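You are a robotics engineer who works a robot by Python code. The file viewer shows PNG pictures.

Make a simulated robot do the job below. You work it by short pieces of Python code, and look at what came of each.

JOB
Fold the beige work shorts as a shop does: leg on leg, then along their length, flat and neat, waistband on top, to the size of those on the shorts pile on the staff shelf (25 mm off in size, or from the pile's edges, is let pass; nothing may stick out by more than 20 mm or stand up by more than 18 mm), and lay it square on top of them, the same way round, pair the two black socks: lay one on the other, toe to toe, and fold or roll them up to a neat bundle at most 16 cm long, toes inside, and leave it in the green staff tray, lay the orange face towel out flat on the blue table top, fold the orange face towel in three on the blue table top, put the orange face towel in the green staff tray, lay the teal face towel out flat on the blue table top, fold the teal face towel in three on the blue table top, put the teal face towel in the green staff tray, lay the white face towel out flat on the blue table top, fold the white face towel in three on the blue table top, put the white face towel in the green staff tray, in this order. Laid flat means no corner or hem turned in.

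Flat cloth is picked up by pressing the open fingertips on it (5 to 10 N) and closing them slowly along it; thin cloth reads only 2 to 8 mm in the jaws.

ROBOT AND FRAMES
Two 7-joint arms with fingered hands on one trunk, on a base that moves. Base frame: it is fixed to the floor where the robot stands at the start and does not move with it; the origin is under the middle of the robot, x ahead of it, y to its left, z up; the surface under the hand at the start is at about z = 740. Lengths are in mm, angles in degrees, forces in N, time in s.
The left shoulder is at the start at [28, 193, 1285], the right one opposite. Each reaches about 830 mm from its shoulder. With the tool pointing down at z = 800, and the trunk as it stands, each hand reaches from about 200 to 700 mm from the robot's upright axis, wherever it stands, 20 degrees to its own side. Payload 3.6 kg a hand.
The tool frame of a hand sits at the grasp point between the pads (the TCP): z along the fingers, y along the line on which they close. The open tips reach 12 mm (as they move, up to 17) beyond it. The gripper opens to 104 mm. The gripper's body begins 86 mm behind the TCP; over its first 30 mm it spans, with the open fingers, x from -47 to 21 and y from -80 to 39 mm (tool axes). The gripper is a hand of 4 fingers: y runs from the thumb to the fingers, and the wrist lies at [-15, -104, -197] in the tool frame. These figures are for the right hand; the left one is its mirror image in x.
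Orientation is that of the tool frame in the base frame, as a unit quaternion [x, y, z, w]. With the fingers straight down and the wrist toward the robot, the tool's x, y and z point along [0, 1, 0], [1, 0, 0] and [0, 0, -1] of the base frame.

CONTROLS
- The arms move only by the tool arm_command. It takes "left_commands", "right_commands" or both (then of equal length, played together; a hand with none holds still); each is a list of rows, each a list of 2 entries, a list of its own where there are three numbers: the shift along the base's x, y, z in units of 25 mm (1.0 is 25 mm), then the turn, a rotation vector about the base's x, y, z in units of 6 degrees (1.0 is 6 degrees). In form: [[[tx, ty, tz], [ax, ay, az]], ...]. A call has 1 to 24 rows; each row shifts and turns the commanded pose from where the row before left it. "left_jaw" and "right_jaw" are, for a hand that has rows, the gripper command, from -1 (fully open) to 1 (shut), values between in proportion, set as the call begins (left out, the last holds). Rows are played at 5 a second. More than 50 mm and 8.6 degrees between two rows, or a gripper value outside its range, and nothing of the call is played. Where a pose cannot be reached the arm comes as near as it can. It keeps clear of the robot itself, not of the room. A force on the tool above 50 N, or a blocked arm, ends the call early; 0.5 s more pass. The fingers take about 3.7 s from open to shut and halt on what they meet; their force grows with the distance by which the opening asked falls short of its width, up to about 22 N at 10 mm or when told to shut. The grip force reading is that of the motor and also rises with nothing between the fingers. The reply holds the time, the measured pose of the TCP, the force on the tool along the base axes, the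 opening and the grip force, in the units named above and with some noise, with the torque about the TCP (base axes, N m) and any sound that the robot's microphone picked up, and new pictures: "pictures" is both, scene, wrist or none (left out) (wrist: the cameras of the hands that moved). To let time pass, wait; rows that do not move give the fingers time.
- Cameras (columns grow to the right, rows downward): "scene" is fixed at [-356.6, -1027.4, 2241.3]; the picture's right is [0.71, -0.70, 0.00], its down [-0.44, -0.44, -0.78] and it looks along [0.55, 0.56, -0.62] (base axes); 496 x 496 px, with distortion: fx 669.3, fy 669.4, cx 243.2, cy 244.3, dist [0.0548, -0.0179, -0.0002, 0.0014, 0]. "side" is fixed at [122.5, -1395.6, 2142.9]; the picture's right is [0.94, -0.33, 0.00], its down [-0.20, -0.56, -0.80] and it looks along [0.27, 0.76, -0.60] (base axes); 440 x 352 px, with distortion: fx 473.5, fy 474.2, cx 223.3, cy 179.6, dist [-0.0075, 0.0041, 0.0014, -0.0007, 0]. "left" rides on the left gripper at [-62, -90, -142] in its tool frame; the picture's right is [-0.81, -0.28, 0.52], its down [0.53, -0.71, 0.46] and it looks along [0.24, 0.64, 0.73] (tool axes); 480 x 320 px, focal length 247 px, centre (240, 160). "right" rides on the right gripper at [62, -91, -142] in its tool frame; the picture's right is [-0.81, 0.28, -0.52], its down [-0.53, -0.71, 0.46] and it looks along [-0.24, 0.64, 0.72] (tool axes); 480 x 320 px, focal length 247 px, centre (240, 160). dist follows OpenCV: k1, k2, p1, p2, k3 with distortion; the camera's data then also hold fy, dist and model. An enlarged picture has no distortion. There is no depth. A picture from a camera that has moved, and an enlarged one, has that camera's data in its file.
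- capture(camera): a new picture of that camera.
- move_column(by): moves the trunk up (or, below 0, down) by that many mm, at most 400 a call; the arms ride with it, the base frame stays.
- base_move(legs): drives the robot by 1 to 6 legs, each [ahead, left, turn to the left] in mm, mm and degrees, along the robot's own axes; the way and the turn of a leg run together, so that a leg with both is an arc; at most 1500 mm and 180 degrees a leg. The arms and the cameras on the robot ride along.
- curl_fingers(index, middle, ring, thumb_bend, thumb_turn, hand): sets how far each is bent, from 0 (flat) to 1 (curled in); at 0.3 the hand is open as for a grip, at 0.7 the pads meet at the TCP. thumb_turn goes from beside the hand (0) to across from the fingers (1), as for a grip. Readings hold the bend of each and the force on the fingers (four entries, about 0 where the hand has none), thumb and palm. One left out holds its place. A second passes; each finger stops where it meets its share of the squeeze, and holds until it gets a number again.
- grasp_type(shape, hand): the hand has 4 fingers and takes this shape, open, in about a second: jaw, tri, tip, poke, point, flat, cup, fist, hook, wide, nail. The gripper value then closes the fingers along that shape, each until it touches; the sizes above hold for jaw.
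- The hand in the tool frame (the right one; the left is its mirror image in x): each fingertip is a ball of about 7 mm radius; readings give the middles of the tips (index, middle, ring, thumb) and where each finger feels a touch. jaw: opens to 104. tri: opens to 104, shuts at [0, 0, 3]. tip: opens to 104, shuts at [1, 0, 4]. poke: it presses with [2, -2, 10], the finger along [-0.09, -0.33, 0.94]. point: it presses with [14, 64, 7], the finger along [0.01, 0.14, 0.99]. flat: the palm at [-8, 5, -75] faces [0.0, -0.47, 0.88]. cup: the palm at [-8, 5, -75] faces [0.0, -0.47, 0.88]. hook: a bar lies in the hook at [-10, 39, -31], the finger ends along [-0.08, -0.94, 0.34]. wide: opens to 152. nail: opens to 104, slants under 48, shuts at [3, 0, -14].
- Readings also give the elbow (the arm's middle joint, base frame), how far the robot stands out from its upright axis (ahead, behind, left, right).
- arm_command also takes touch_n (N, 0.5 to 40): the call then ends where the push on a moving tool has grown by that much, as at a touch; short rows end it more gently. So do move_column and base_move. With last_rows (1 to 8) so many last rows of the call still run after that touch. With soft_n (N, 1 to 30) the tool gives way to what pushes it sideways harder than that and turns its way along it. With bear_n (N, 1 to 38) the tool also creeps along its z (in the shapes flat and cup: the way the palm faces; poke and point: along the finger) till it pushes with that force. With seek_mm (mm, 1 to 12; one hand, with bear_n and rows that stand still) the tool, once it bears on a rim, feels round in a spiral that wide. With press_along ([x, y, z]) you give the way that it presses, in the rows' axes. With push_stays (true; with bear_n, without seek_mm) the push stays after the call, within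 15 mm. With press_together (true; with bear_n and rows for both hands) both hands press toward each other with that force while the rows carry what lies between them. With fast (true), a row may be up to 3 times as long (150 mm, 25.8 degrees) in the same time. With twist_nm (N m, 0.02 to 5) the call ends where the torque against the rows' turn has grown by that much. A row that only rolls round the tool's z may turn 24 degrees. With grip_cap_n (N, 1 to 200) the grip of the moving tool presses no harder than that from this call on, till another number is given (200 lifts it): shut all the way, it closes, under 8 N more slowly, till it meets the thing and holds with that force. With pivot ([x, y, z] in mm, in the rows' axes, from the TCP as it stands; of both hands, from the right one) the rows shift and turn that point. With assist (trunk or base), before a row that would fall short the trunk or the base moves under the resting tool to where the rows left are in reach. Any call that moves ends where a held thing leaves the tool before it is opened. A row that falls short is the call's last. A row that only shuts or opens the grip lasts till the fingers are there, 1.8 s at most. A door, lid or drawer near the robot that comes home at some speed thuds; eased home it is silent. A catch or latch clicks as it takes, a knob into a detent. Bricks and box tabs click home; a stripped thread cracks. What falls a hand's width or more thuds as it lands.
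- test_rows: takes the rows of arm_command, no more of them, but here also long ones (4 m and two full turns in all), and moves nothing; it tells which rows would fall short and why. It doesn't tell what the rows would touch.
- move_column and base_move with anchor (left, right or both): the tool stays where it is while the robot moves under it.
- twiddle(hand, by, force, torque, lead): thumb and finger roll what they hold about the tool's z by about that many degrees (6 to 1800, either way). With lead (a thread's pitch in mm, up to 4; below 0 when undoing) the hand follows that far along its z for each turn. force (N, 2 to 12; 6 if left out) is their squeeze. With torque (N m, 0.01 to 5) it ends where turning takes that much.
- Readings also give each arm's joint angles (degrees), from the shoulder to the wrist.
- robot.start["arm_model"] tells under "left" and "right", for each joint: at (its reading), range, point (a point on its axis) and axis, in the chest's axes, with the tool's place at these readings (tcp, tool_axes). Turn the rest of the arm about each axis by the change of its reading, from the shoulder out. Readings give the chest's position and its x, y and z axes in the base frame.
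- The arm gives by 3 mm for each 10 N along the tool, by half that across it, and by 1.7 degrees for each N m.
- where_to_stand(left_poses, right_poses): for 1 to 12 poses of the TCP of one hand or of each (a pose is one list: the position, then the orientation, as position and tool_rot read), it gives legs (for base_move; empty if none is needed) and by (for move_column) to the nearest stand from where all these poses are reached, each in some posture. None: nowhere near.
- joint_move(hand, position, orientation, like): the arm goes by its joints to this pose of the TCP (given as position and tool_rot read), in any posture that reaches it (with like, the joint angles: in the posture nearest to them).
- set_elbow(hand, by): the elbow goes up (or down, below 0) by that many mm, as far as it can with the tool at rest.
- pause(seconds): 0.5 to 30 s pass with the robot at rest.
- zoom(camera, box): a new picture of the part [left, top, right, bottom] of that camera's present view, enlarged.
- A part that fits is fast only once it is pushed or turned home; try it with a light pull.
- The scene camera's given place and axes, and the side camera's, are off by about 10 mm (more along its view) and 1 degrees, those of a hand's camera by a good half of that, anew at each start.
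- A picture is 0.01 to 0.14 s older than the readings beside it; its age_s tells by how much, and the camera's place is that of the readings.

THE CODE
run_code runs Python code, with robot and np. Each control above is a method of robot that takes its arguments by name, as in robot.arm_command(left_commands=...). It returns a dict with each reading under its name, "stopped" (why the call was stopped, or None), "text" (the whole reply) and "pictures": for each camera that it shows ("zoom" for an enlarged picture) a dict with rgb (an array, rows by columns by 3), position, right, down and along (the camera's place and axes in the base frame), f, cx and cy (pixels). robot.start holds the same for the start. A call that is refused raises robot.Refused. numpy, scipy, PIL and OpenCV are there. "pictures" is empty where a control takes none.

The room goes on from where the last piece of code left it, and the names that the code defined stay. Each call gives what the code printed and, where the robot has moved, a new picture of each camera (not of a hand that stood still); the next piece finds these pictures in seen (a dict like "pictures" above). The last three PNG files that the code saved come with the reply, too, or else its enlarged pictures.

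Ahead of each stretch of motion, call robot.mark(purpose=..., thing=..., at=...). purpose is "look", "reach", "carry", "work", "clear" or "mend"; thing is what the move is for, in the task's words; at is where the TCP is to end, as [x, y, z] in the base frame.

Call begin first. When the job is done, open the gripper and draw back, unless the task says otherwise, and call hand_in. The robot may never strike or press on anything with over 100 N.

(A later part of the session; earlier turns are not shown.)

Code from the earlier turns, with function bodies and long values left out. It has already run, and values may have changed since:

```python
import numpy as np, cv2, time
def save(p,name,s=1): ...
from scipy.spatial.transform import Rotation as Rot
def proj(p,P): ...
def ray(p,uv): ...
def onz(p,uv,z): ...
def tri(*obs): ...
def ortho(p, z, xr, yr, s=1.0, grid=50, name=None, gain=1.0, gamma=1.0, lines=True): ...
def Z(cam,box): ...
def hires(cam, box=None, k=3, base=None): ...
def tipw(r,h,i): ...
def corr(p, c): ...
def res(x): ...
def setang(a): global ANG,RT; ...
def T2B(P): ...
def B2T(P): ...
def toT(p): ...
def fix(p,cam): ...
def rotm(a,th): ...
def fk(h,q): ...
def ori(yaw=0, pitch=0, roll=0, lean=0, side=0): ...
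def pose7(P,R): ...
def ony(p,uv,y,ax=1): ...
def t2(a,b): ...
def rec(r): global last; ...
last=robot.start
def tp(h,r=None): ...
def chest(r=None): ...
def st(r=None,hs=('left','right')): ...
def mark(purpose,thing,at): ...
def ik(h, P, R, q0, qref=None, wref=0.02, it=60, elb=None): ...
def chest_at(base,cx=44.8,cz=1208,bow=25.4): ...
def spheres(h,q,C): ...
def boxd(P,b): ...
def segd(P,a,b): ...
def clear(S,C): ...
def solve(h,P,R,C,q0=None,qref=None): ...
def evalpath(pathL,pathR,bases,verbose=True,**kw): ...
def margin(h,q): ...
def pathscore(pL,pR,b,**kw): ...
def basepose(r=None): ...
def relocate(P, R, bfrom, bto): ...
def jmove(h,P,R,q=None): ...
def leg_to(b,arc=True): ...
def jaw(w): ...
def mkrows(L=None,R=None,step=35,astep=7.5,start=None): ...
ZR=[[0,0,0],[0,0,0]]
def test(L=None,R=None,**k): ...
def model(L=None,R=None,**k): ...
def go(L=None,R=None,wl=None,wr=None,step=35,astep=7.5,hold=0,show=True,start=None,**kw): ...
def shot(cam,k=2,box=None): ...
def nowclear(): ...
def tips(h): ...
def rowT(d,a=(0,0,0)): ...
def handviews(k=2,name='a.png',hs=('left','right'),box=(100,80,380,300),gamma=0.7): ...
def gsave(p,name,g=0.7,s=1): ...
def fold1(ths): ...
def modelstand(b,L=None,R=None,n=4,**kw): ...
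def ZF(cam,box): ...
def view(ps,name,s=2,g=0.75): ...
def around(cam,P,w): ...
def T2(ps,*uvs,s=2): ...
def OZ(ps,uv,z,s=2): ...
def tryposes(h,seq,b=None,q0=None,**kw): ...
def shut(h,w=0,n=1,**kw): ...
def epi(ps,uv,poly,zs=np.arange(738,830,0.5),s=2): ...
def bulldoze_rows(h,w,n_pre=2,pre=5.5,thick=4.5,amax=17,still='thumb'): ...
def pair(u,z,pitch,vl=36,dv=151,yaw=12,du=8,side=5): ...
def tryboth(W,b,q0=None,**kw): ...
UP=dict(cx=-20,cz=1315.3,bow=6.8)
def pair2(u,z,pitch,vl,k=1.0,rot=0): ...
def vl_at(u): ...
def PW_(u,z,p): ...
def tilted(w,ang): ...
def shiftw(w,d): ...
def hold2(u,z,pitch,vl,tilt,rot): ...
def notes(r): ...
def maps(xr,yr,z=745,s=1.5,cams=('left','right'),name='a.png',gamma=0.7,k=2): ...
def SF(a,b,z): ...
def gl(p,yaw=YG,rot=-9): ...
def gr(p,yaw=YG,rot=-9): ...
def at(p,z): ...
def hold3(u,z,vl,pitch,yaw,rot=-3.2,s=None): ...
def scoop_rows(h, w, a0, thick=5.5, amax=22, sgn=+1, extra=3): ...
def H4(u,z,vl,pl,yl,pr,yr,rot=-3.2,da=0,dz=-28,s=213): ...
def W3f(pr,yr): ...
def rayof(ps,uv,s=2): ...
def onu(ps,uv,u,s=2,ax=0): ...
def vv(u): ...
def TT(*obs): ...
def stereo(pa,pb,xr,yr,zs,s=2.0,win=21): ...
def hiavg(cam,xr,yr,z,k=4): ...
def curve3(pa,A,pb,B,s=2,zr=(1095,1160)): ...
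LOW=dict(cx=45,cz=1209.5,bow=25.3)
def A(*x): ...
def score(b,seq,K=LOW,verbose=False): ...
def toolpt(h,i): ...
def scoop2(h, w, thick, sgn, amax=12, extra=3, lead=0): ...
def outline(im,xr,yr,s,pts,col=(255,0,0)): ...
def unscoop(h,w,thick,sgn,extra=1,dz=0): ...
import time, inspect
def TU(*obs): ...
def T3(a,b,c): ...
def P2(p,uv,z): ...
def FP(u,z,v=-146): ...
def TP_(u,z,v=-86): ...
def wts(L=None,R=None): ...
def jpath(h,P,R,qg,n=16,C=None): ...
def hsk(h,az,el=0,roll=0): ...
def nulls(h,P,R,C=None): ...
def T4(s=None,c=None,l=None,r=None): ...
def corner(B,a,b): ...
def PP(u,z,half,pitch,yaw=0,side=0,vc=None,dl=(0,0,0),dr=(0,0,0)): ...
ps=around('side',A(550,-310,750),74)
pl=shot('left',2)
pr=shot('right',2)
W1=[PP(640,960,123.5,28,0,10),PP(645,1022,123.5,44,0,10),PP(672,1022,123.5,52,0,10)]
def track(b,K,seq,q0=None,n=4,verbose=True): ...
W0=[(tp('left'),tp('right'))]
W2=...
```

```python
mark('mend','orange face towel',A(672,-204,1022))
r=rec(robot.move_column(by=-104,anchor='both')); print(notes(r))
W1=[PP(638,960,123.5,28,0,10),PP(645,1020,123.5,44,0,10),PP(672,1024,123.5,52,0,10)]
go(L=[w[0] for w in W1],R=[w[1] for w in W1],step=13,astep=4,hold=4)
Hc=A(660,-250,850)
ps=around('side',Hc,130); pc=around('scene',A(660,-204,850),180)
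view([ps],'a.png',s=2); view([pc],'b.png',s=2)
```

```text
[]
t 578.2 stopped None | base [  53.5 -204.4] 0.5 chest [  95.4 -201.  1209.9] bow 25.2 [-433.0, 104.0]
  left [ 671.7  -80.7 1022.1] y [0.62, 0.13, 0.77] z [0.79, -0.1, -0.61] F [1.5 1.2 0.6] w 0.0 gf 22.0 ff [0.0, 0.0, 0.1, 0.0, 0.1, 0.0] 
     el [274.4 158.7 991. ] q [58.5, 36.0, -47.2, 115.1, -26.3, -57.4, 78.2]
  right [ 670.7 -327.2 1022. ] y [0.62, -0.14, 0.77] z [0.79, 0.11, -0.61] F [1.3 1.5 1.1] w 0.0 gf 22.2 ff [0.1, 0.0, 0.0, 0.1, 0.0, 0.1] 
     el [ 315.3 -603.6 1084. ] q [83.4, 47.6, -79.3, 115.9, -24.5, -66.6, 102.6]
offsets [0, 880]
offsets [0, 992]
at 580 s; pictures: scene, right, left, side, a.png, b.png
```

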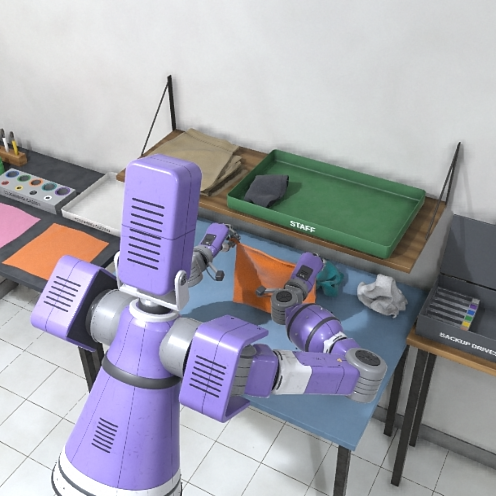

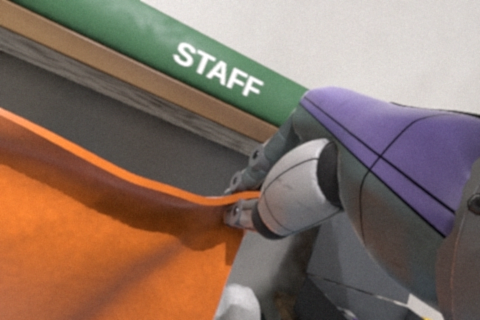

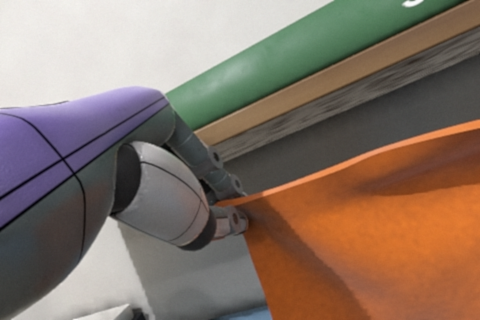

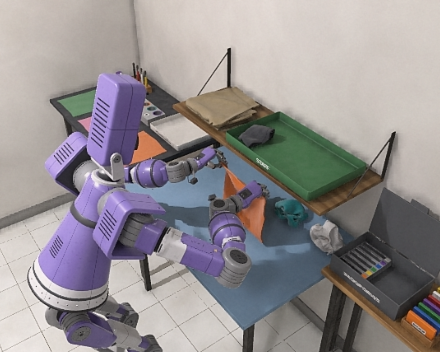

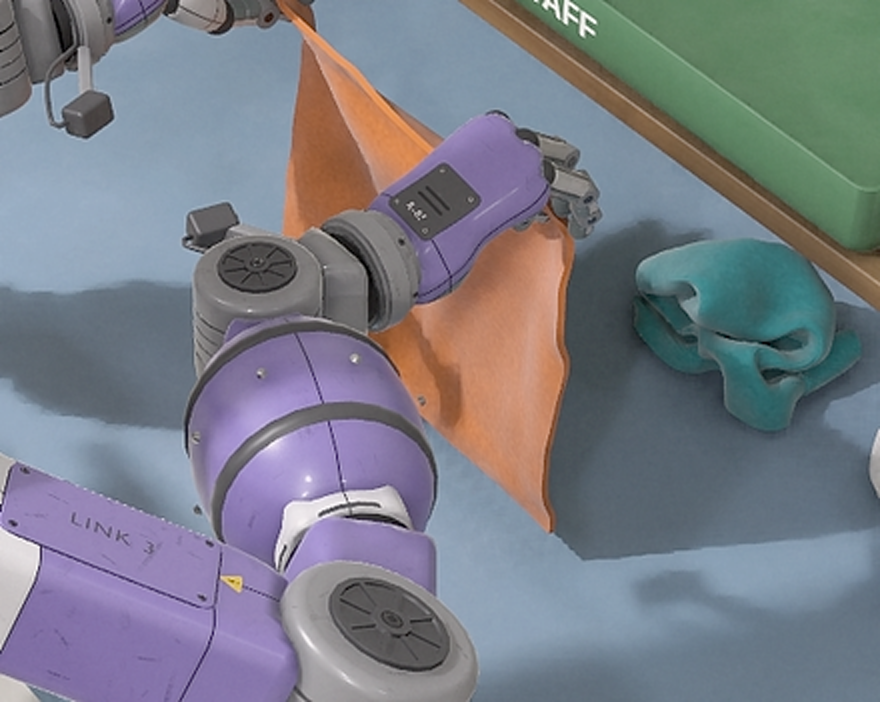

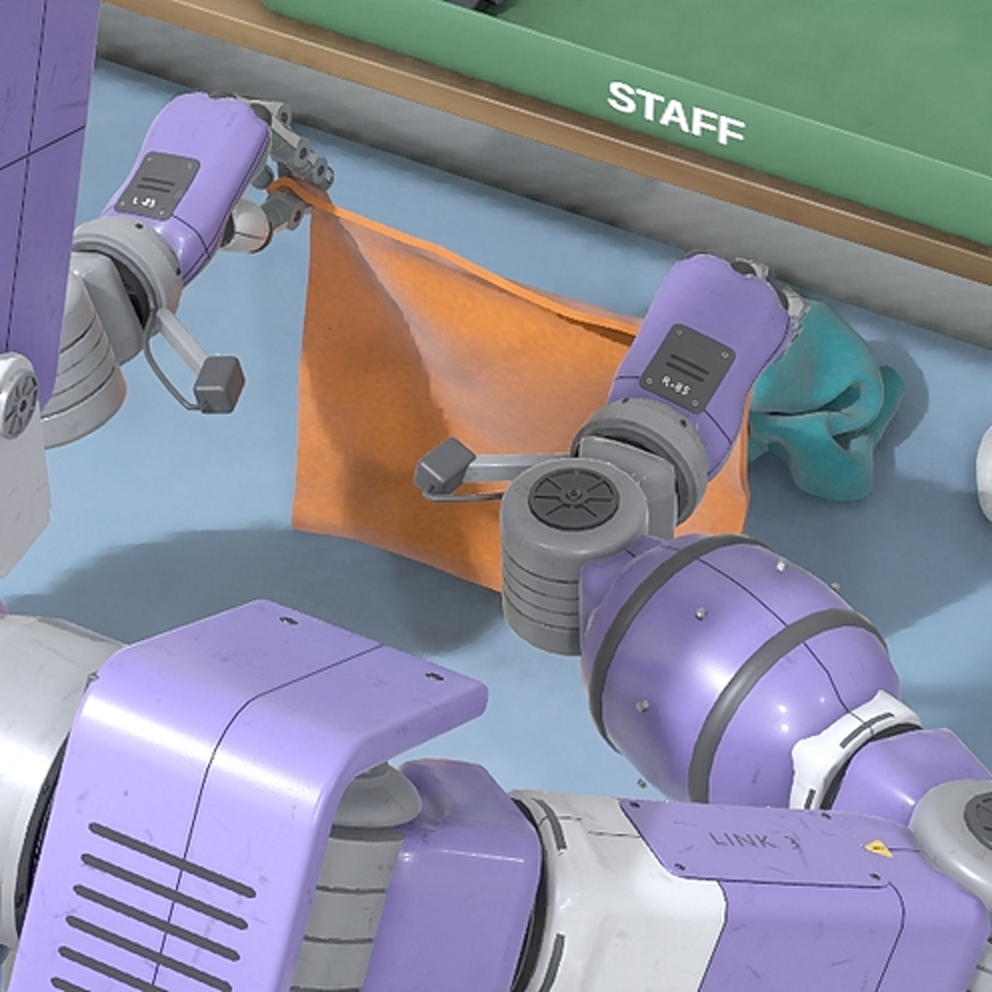

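```python
mark('work','orange face towel',A(424,-204,760))
W2=[PP(668,1010,123.5,52,0,10),PP(640,988,123.5,49,-2,10),PP(560,906,123.5,41,-10,9)]
go(L=[w[0] for w in W2],R=[w[1] for w in W2],step=19,astep=4)
ps=around('side',A(640,-270,780),110); pc=around('scene',A(640,-204,780),180); pl=shot('left',2); pr=shot('right',2)
view([ps],'a.png',s=2); view([pc],'b.png',s=2); view([pl,pr],'c.png',s=1)
```

```text
t 582.3 stopped None | base [  53.5 -204.4] 0.5 chest [  95.6 -201.  1209.4] bow 25.3 [-433.0, 104.0]
  left [560.  -80.2 906.4] y [0.74, -0.02, 0.67] z [0.65, -0.23, -0.73] F [1.2 1.  0.8] w 0.0 gf 21.6 ff [0.0, 0.0, 0.0, 0.1, 0.1, 0.0] 
     el [186.3 216.  995. ] q [40.4, 49.8, -51.1, 124.5, -33.4, -47.0, 88.4]
  right [ 559.2 -327.9  905.8] y [0.74, 0.02, 0.67] z [0.65, 0.23, -0.73] F [1.8 1.1 1. ] w 0.0 gf 21.9 ff [0.0, 0.0, 0.1, 0.0, 0.1, 0.1] 
     el [ 249.9 -643.2 1068. ] q [70.2, 58.3, -87.3, 125.0, -37.4, -58.9, 109.8]
offsets [0, 880]
offsets [0, 992]
offsets [0, 960, 1920]
at 587 s; pictures: scene, right, left, side, a.png, b.png, c.png
```

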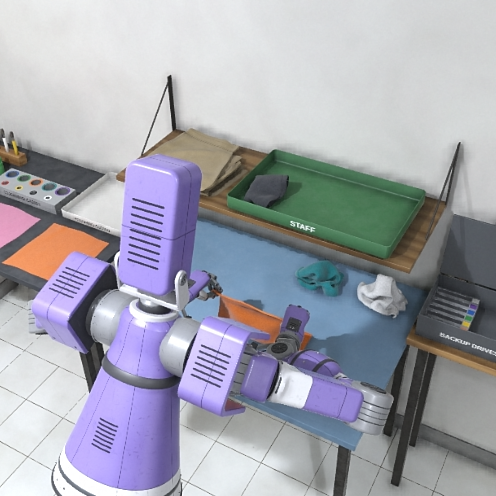

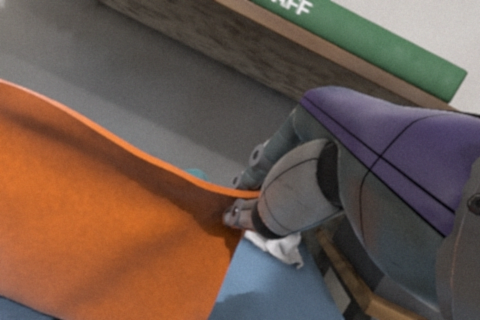

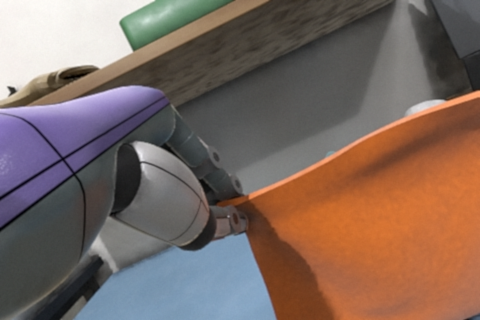

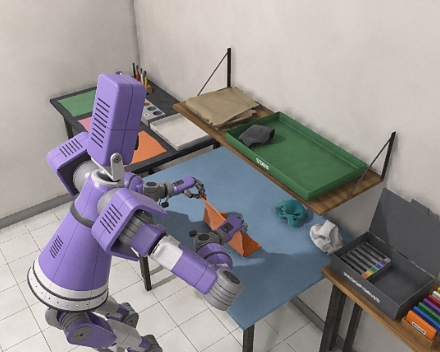

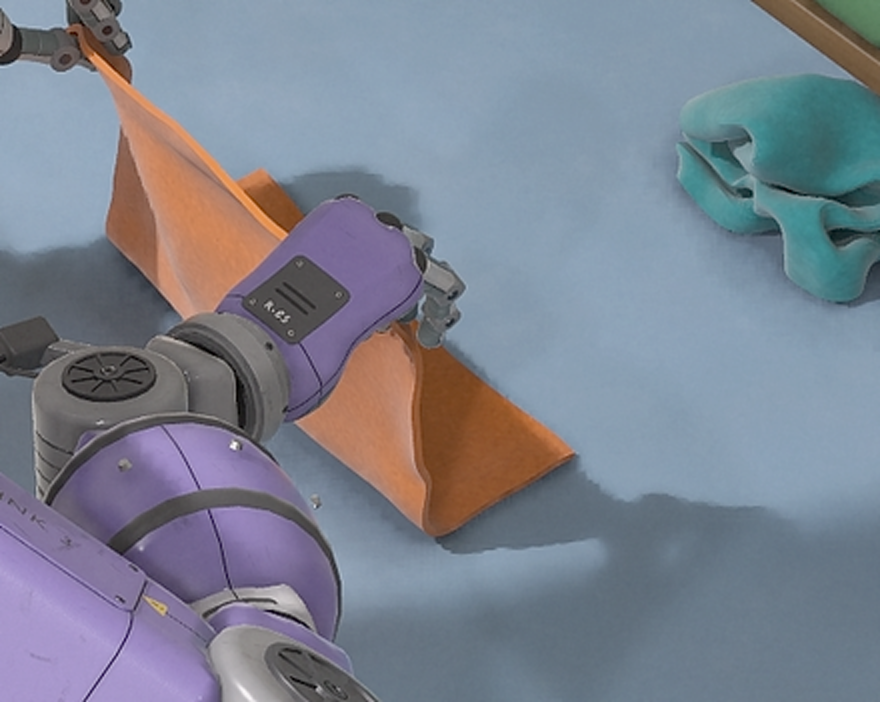

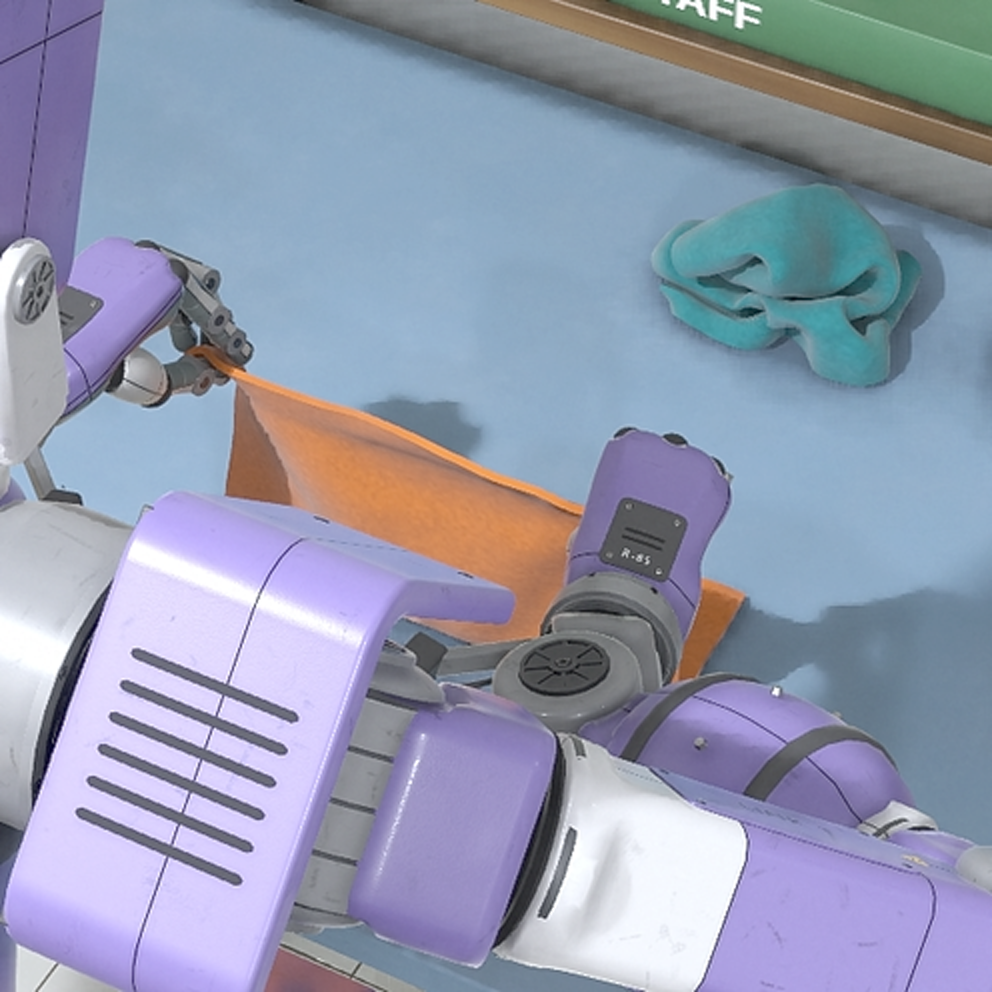

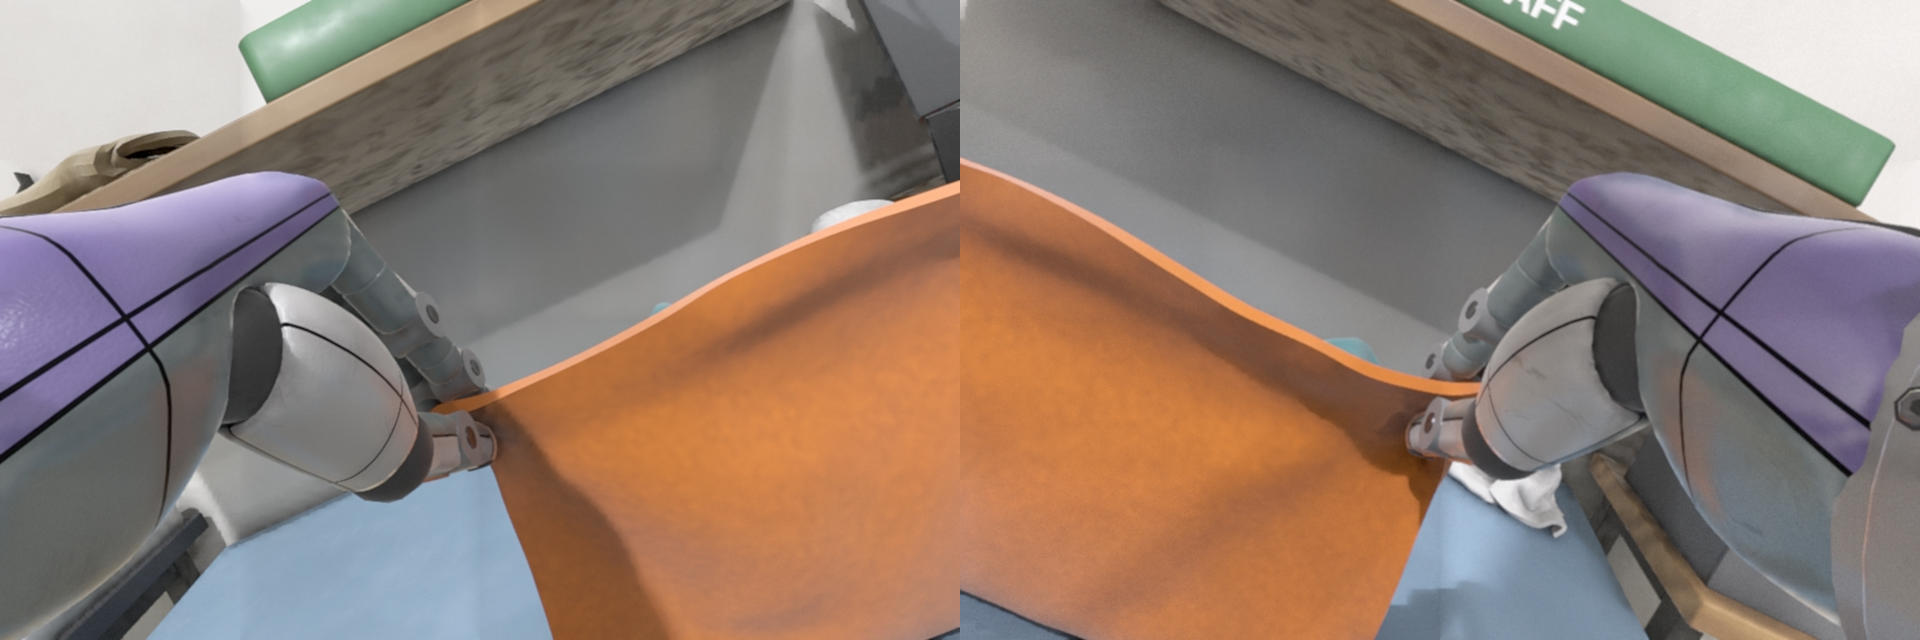

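```python
FR=P2(ps,(576,455),744); FL=P2(ps,(264,168),744); print(FR,FL,np.linalg.norm(FR-FL),P2(pc,(745,593),744))
uf=(FR[0]+FL[0])/2; ue=uf-265; print(ue)
W3=[PP(ue+62,822,123.5,37,-18,7),PP(ue+20,780,123.5,36,-22,5),PP(ue,761,123.5,36,-24,4)]
model(L=[w[0] for w in W3],R=[w[1] for w in W3])
```

```text
[ 672. -344.  744.] [678. -63. 744.] 281.06404963993526 [ 672. -341.  744.]
410.0
model left env (24, 'table', 10, 5) body 120 err 0 jm 19 q [17.0, 54.0, -55.0, 116.0, -78.0, -34.0, 116.0]
model right env (24, 'table', 10, 5) body 144 err 0 jm 19 q [52.0, 60.0, -100.0, 116.0, -73.0, -55.0, 125.0]
at 587 s; pictures: none, as the robot has not moved
```

```python
def go2(W,**k): return go(L=[w[0] for w in W],R=[w[1] for w in W],**k)
W3=[PP(472,822,123.5,37,-18,7),PP(430,780,123.5,36,-22,5),PP(410,758,123.5,36,-24,4)]
go2(W3,step=17,astep=4,hold=1,show=False)
pl=shot('left',2); pr=shot('right',2); view([pl,pr],'a.png',s=1); print(tips('left')[3],tips('right')[3])
def shiftT(w,dy=0,dz=0,d=(0,0,0),back=0):
    o=[]
    for P,R in w:
        M=R.as_matrix(); yh=M[:,1].copy(); yh[2]=0; yh/=np.linalg.norm(yh)
        o.append((P+dy*M[:,1]+dz*M[:,2]+A(*d)-back*yh,R))
    return tuple(o)
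mark('clear','orange face towel',A(410,-204,840))
Wo=shiftT(W3[-1],dy=12)
go2([Wo],step=2.6,wl=24,wr=24,show=False)
go2([shiftT(Wo,back=34,d=(0,0,3)),PP(385,800,135,24,-16,2),PP(400,845,130,10,-8,0)],step=14,astep=5,wl=36,wr=36,hold=5)
ps=around('side',A(540,-204,745),140); pc=around('scene',A(540,-204,745),190); pl=shot('left',2); pr=shot('right',2)
view([ps],'b.png',s=2); view([pl,pr],'c.png',s=1)
```

```text
offsets [0, 960, 1920]
[405.7 -78.8 751.2] [ 405.2 -328.1  749.9]
['left hand out of reach, approached as far as the arm can: row 9 (row 9: joint 4 at its end (1 is at the shoulder); short by 7.0 mm and 2.0 degrees)', 'right hand out of reach, approached as far as the arm can: row 9 (row 9: joint 4 at its end (1 is at the shoulder); short by 8.0 mm and 2.0 degrees)']
t 594.2 stopped None | base [  53.5 -204.4] 0.5 chest [  95.  -201.1 1210.5] bow 25.2 [-433.0, 104.0]
  left [398.7 -73.2 839.6] y [0.97, -0.15, 0.21] z [0.21, -0.04, -0.98] F [0.4 0.3 0.4] w 34.6 gf 0.1 ff [0.1, 0.1, 0.0, 0.0, 0.0, 0.0] 
     el [ 144.5  229.8 1000. ] q [29.7, 53.7, -53.9, 143.8, -10.7, -73.4, 65.0]
  right [ 398.2 -334.2  837.1] y [0.97, 0.16, 0.2] z [0.2, 0.04, -0.98] F [ 0.2 -0.1  0.4] w 34.4 gf 0.1 ff [0.1, 0.1, 0.0, 0.0, 0.0, 0.0] 
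     el [ 225.5 -654.5 1068. ] q [65.1, 61.8, -93.1, 143.8, -11.7, -75.4, 87.4]
offsets [0, 880]
offsets [0, 960, 1920]
at 594 s; pictures: scene, right, left, side, a.png, b.png, c.png
```

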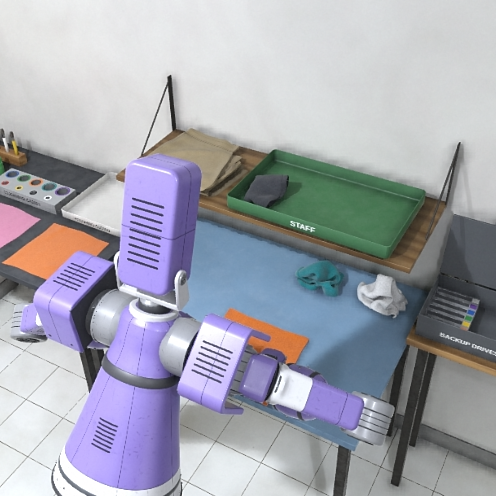

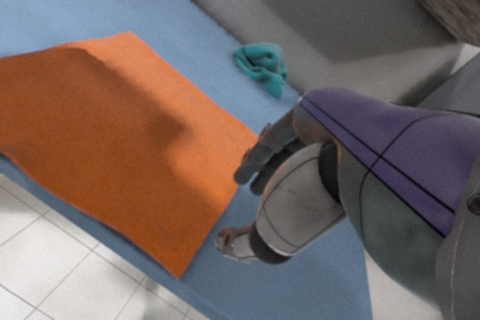

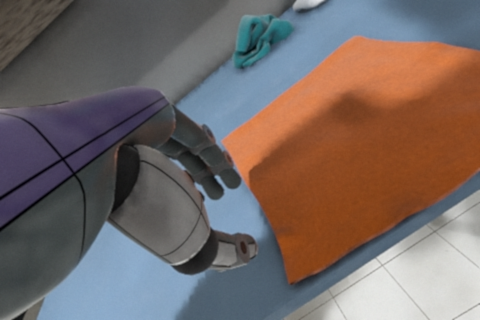

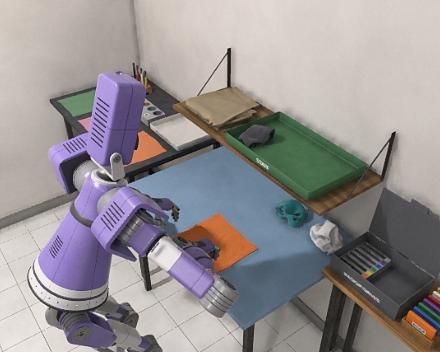

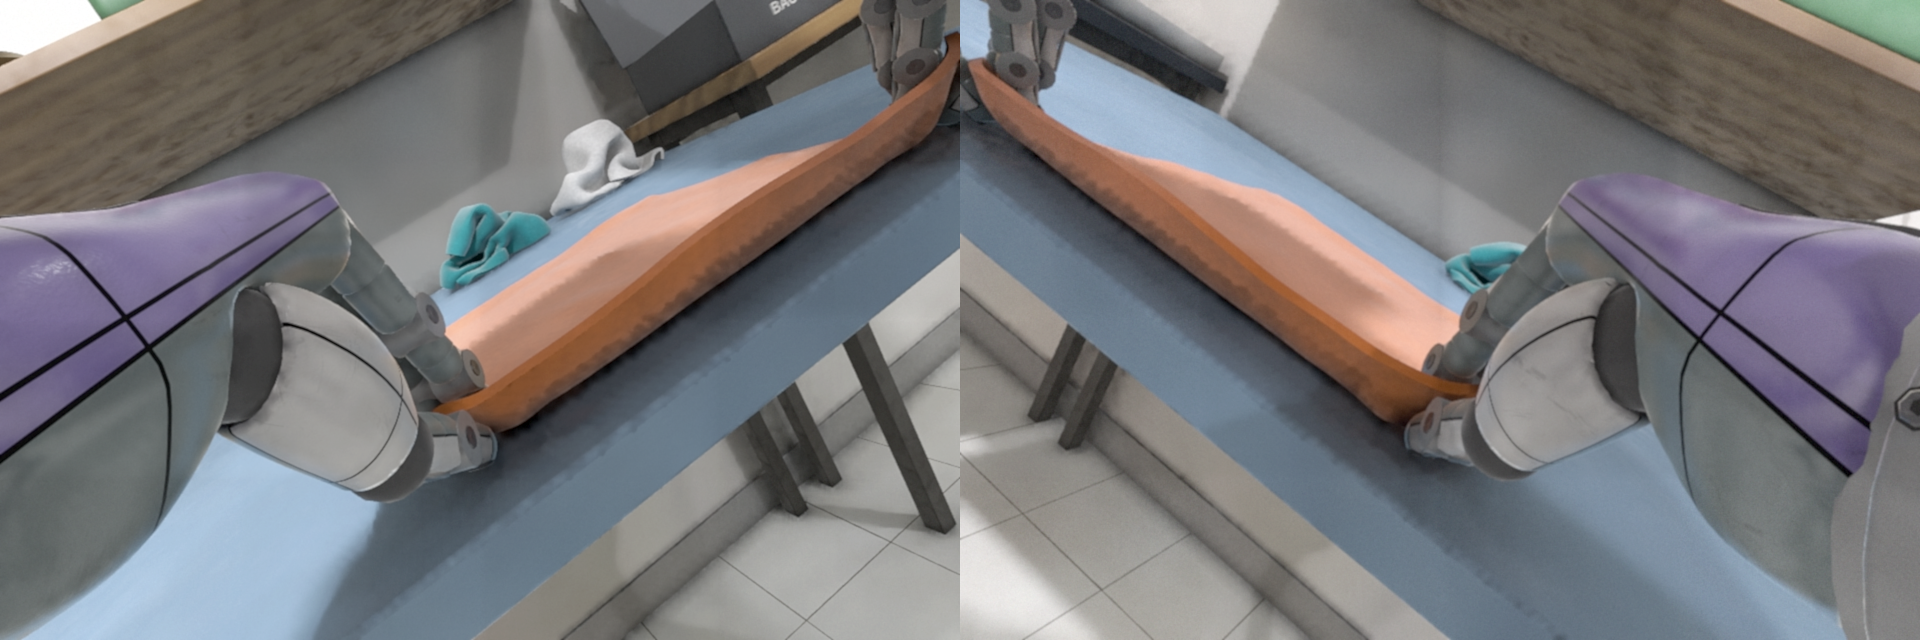

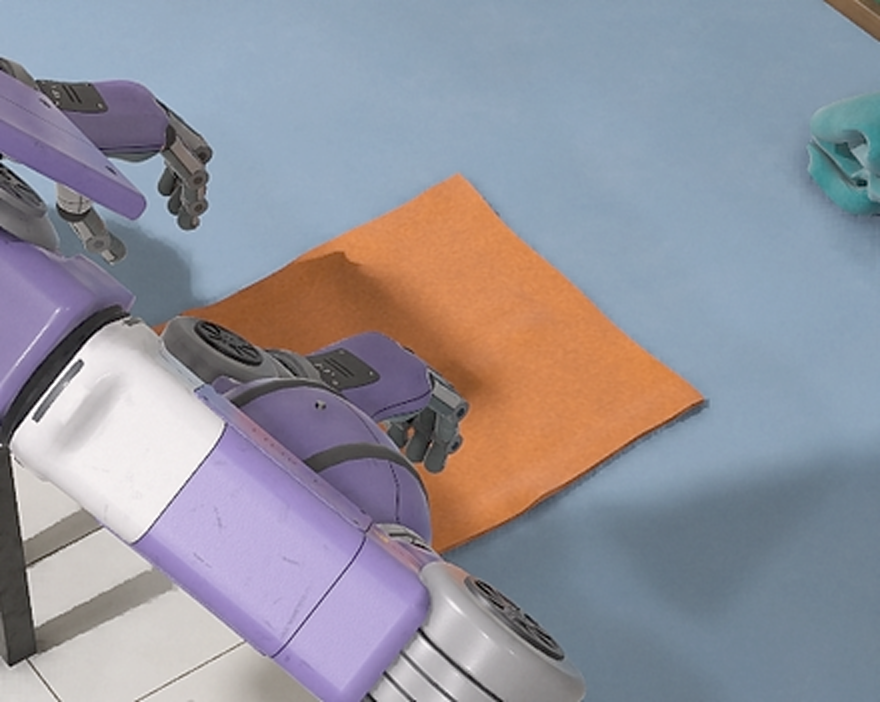

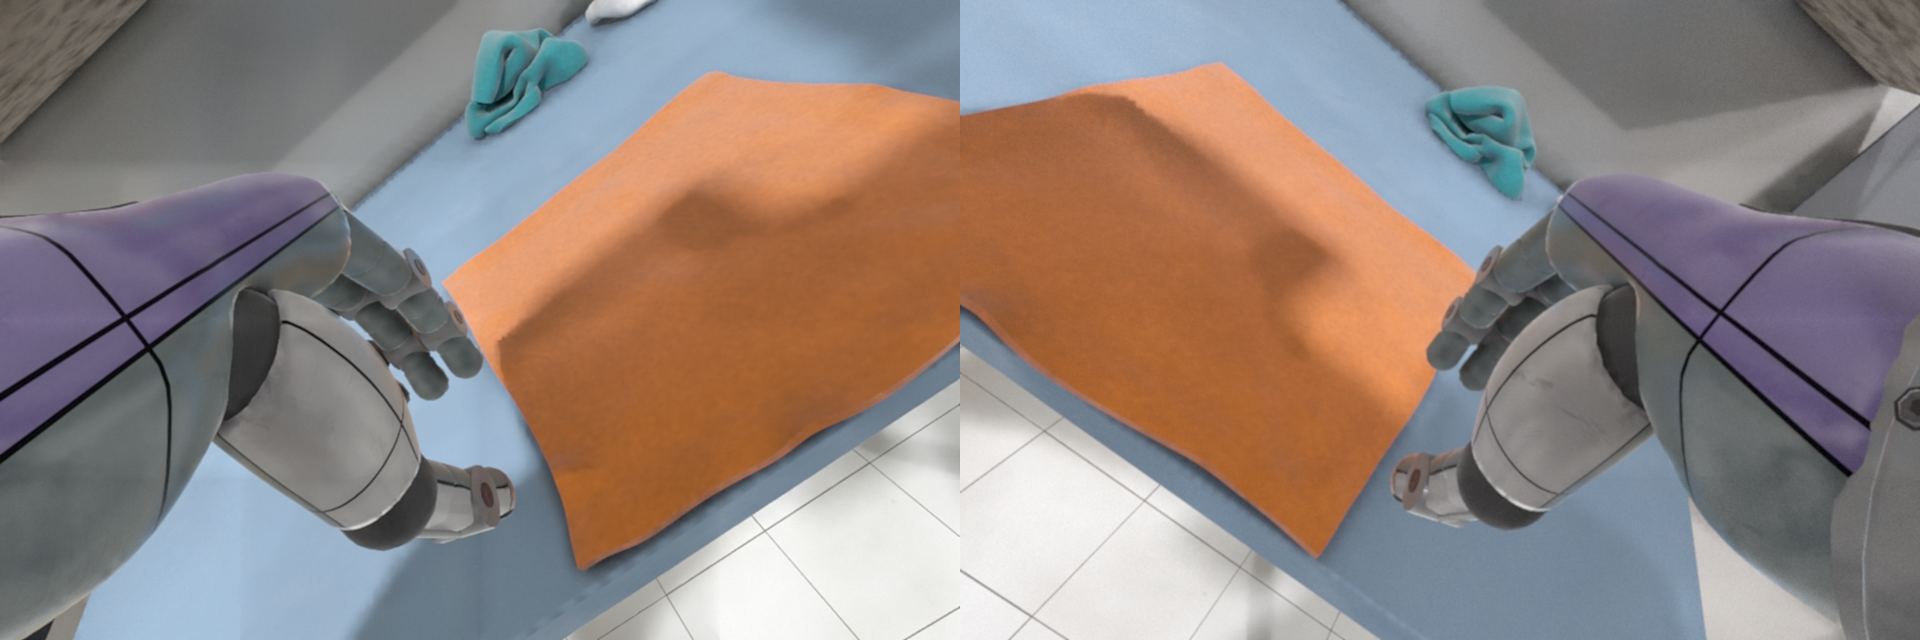

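```python
rec(robot.pause(seconds=1.5))
pl=shot('left',2); pr=shot('right',2)
f=lambda p,uv,z=744: np.round(onz(p,uv,z),1)
print('L cam: NL',f(pl,(581,569)),'FL',f(pl,(443,283)),'FR',f(pl,(714,71)),'table edge',f(pl,(700,548),740.5),f(pl,(900,421),740.5))
print('R cam: NR',f(pr,(358,557)),'FL',f(pr,(263,62)),'table edge',f(pr,(200,495),740.5),f(pr,(360,598),740.5))
print('side: FL',P2(ps,(459,174),744),'FR',P2(ps,(706,399),744))
a=ortho(pl,744,(350,720),(-390,-20),s=2.4,grid=50); b=ortho(pr,744,(350,720),(-390,-20),s=2.4,grid=50); save(np.hstack([a,b]),'a.png')
```

```text
L cam: NL [385.2 -59.7 744. ] FL [663.9 -59.3 744. ] FR [ 657.2 -344.3  744. ] table edge [ 367.2 -107.3  740.5] [ 365.4 -196.4  740.5]
R cam: NR [ 373.3 -337.   744. ] FL [656.4 -63.7 744. ] table edge [ 359.2 -270.   740.5] [ 361.9 -346.9  740.5]
side: FL [657. -62. 744.] FR [ 654. -342.  744.]
at 596 s; pictures: scene, side, a.png
```

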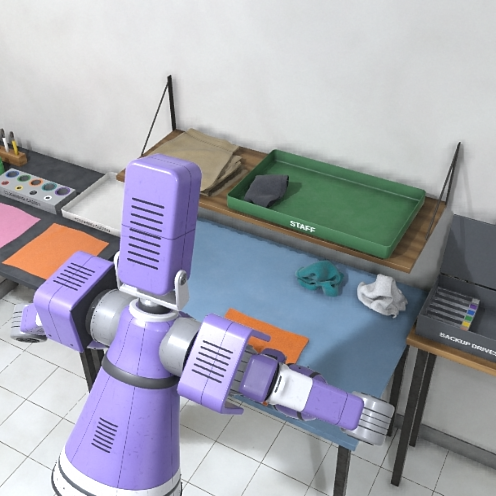

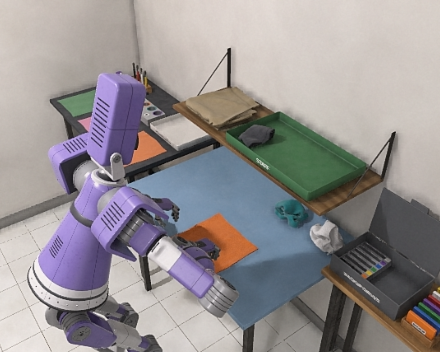

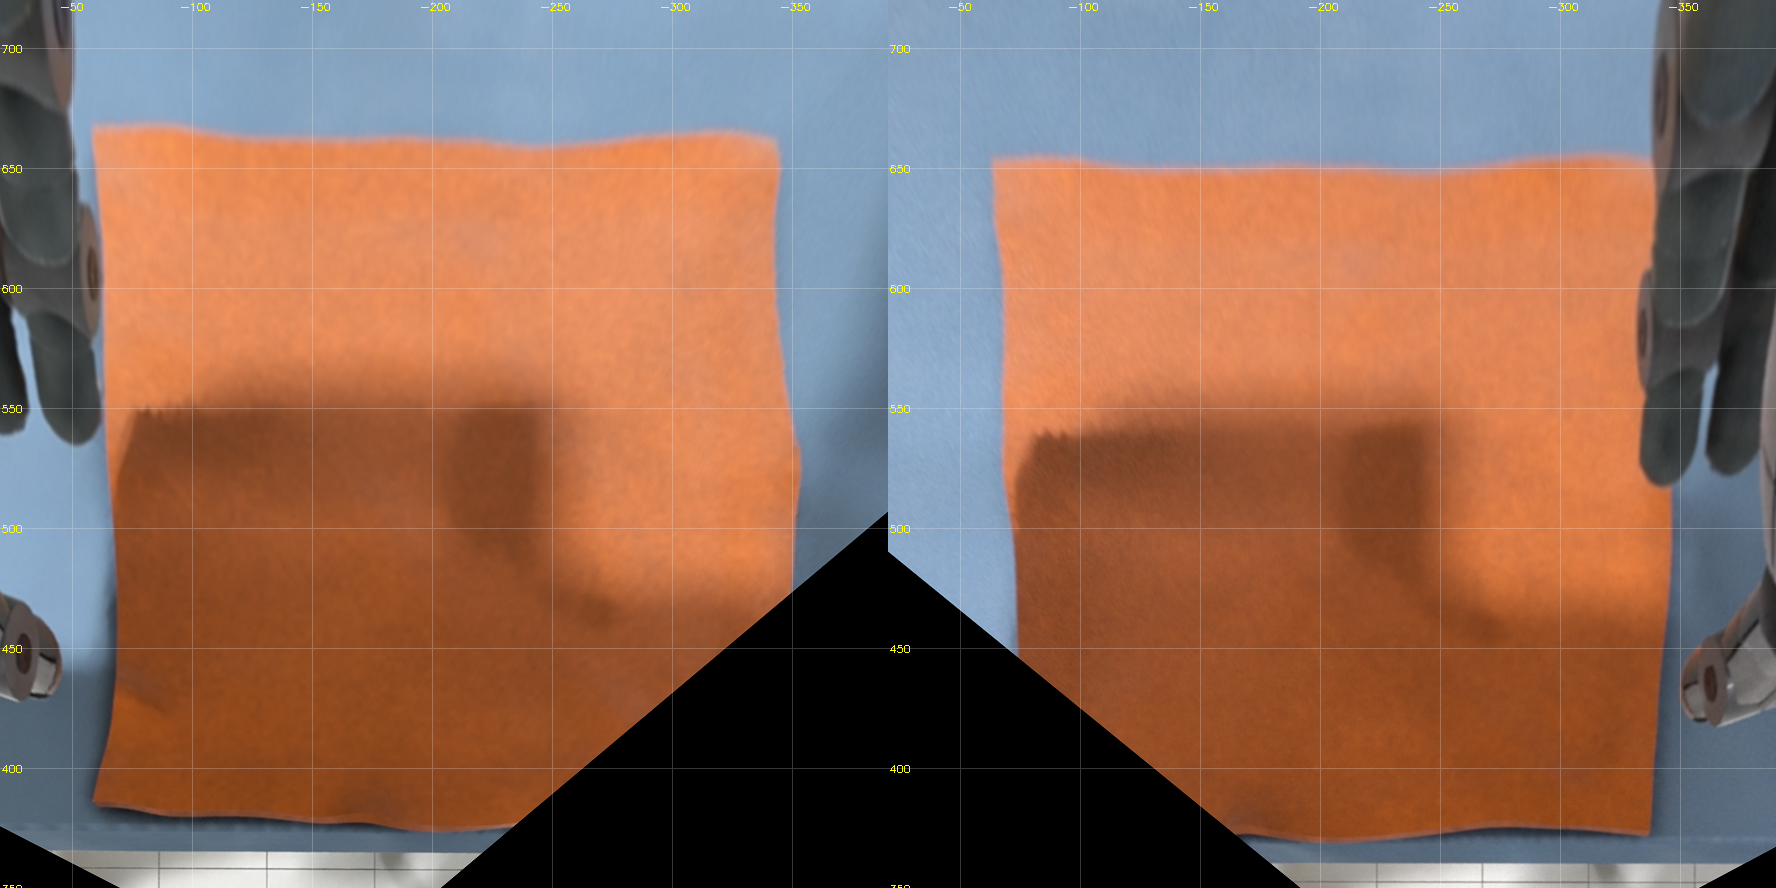

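```python
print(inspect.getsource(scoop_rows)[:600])
def tipPose(h,thumb,R,w): 
    return (A(*thumb)-R.apply([0,-(w/2+7.5),2.3]),R)
wN=34
RL=ori(-4,pitch=3.5); RR=ori(4,pitch=3.5)
gL=tipPose('left',(365,-84,748.7),RL,wN); gR=tipPose('right',(363,-317,748.7),RR,wN)
up=lambda w,dz:(w[0]+A(0,0,dz),w[1])
mark('reach','orange face towel',gL[0])
go2([(up(gL,30),up(gR,30)),(up(gL,8),up(gR,8))],step=20,wl=wN,wr=wN,show=False)
pl=shot('left',2); pr=shot('right',2); view([pl,pr],'a.png',s=1); print(tips('left'),tips('right'))
```

```text
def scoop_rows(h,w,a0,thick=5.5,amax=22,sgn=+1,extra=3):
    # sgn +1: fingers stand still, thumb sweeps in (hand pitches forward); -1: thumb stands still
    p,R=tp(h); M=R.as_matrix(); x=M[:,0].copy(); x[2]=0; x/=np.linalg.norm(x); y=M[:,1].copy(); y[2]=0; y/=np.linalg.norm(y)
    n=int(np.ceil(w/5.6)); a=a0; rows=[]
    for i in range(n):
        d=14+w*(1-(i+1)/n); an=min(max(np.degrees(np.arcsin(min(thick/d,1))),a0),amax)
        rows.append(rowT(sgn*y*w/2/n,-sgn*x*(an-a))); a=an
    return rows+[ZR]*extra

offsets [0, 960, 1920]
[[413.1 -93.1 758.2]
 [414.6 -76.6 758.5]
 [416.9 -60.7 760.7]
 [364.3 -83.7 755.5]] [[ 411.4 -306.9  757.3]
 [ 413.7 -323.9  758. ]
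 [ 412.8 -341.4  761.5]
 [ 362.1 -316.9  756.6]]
at 597 s; pictures: scene, right, left, side, a.png
```

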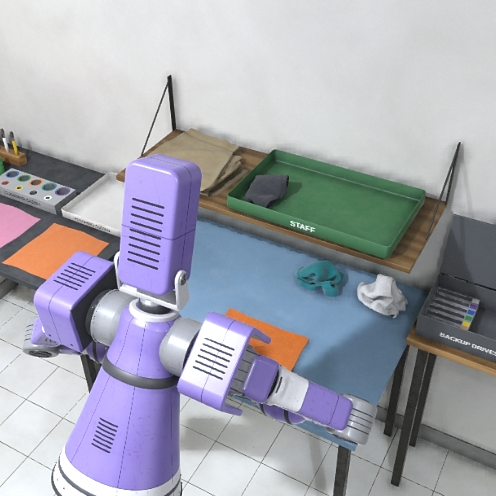

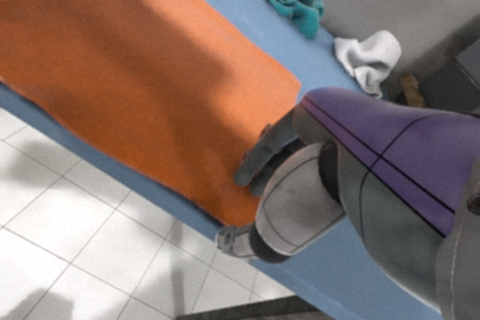

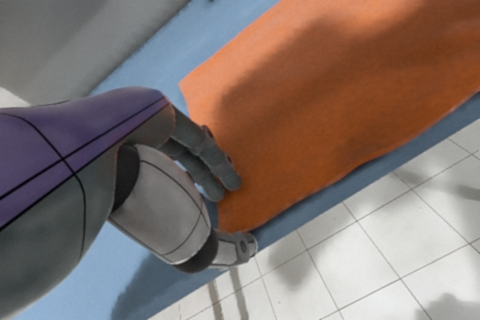

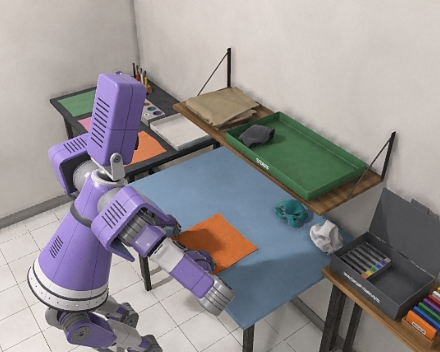

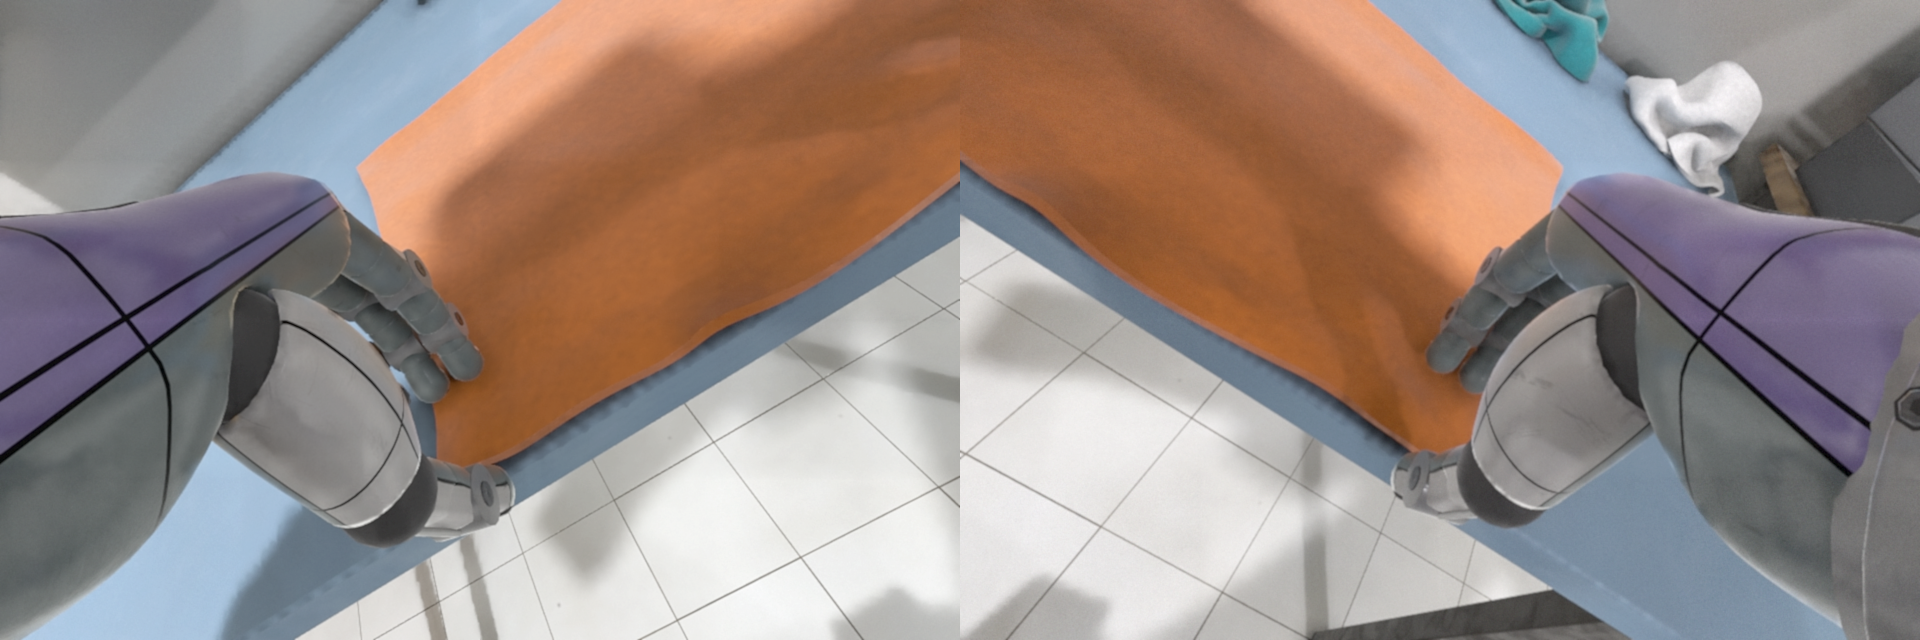

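```python
r=rec(robot.arm_command(left_commands=[rowT(A(0,0,-6)),ZR,ZR,ZR],right_commands=[rowT(A(0,0,-6)),ZR,ZR,ZR],bear_n=5,press_along=[0,0,-1])); print(notes(r)); st(); print(tips('left'),tips('right'))
pl=shot('left',2); pr=shot('right',2); view([pl,pr],'a.png',s=1)
```

```text
[]
t 598.5 stopped None | base [  53.5 -204.3] 0.5 chest [  94.9 -200.8 1210. ] bow 25.2 [-433.0, 104.0]
  left [389.9 -85.9 752.4] y [1.0, -0.07, 0.07] z [0.07, -0.01, -1.0] F [0.3 1.8 5.6] w 32.9 gf 0.0 ff [0.0, 0.0, 0.0, 0.0, 0.0, 0.1] 
     el [141.  194.3 964. ] q [28.5, 44.7, -57.4, 129.3, -11.8, -72.2, 67.2]
  right [ 387.9 -315.1  752.1] y [1.0, 0.07, 0.07] z [0.07, 0.0, -1.0] F [ 0.4 -0.1  4.1] w 33.1 gf 0.1 ff [0.0, 0.0, 0.0, 0.0, 0.0, 0.0] 
     el [ 239.7 -614.9 1019. ] q [60.0, 50.5, -94.0, 129.6, -9.5, -77.3, 91.7]
[[412.1 -93.6 749.3]
 [415.3 -76.9 751.2]
 [417.3 -60.8 753.3]
 [364.7 -83.8 747.7]] [[ 411.8 -307.1  748.8]
 [ 412.5 -324.7  749.3]
 [ 413.3 -341.5  753. ]
 [ 362.6 -317.2  747.7]]
offsets [0, 960, 1920]
at 598 s; pictures: scene, right, left, side, a.png
```

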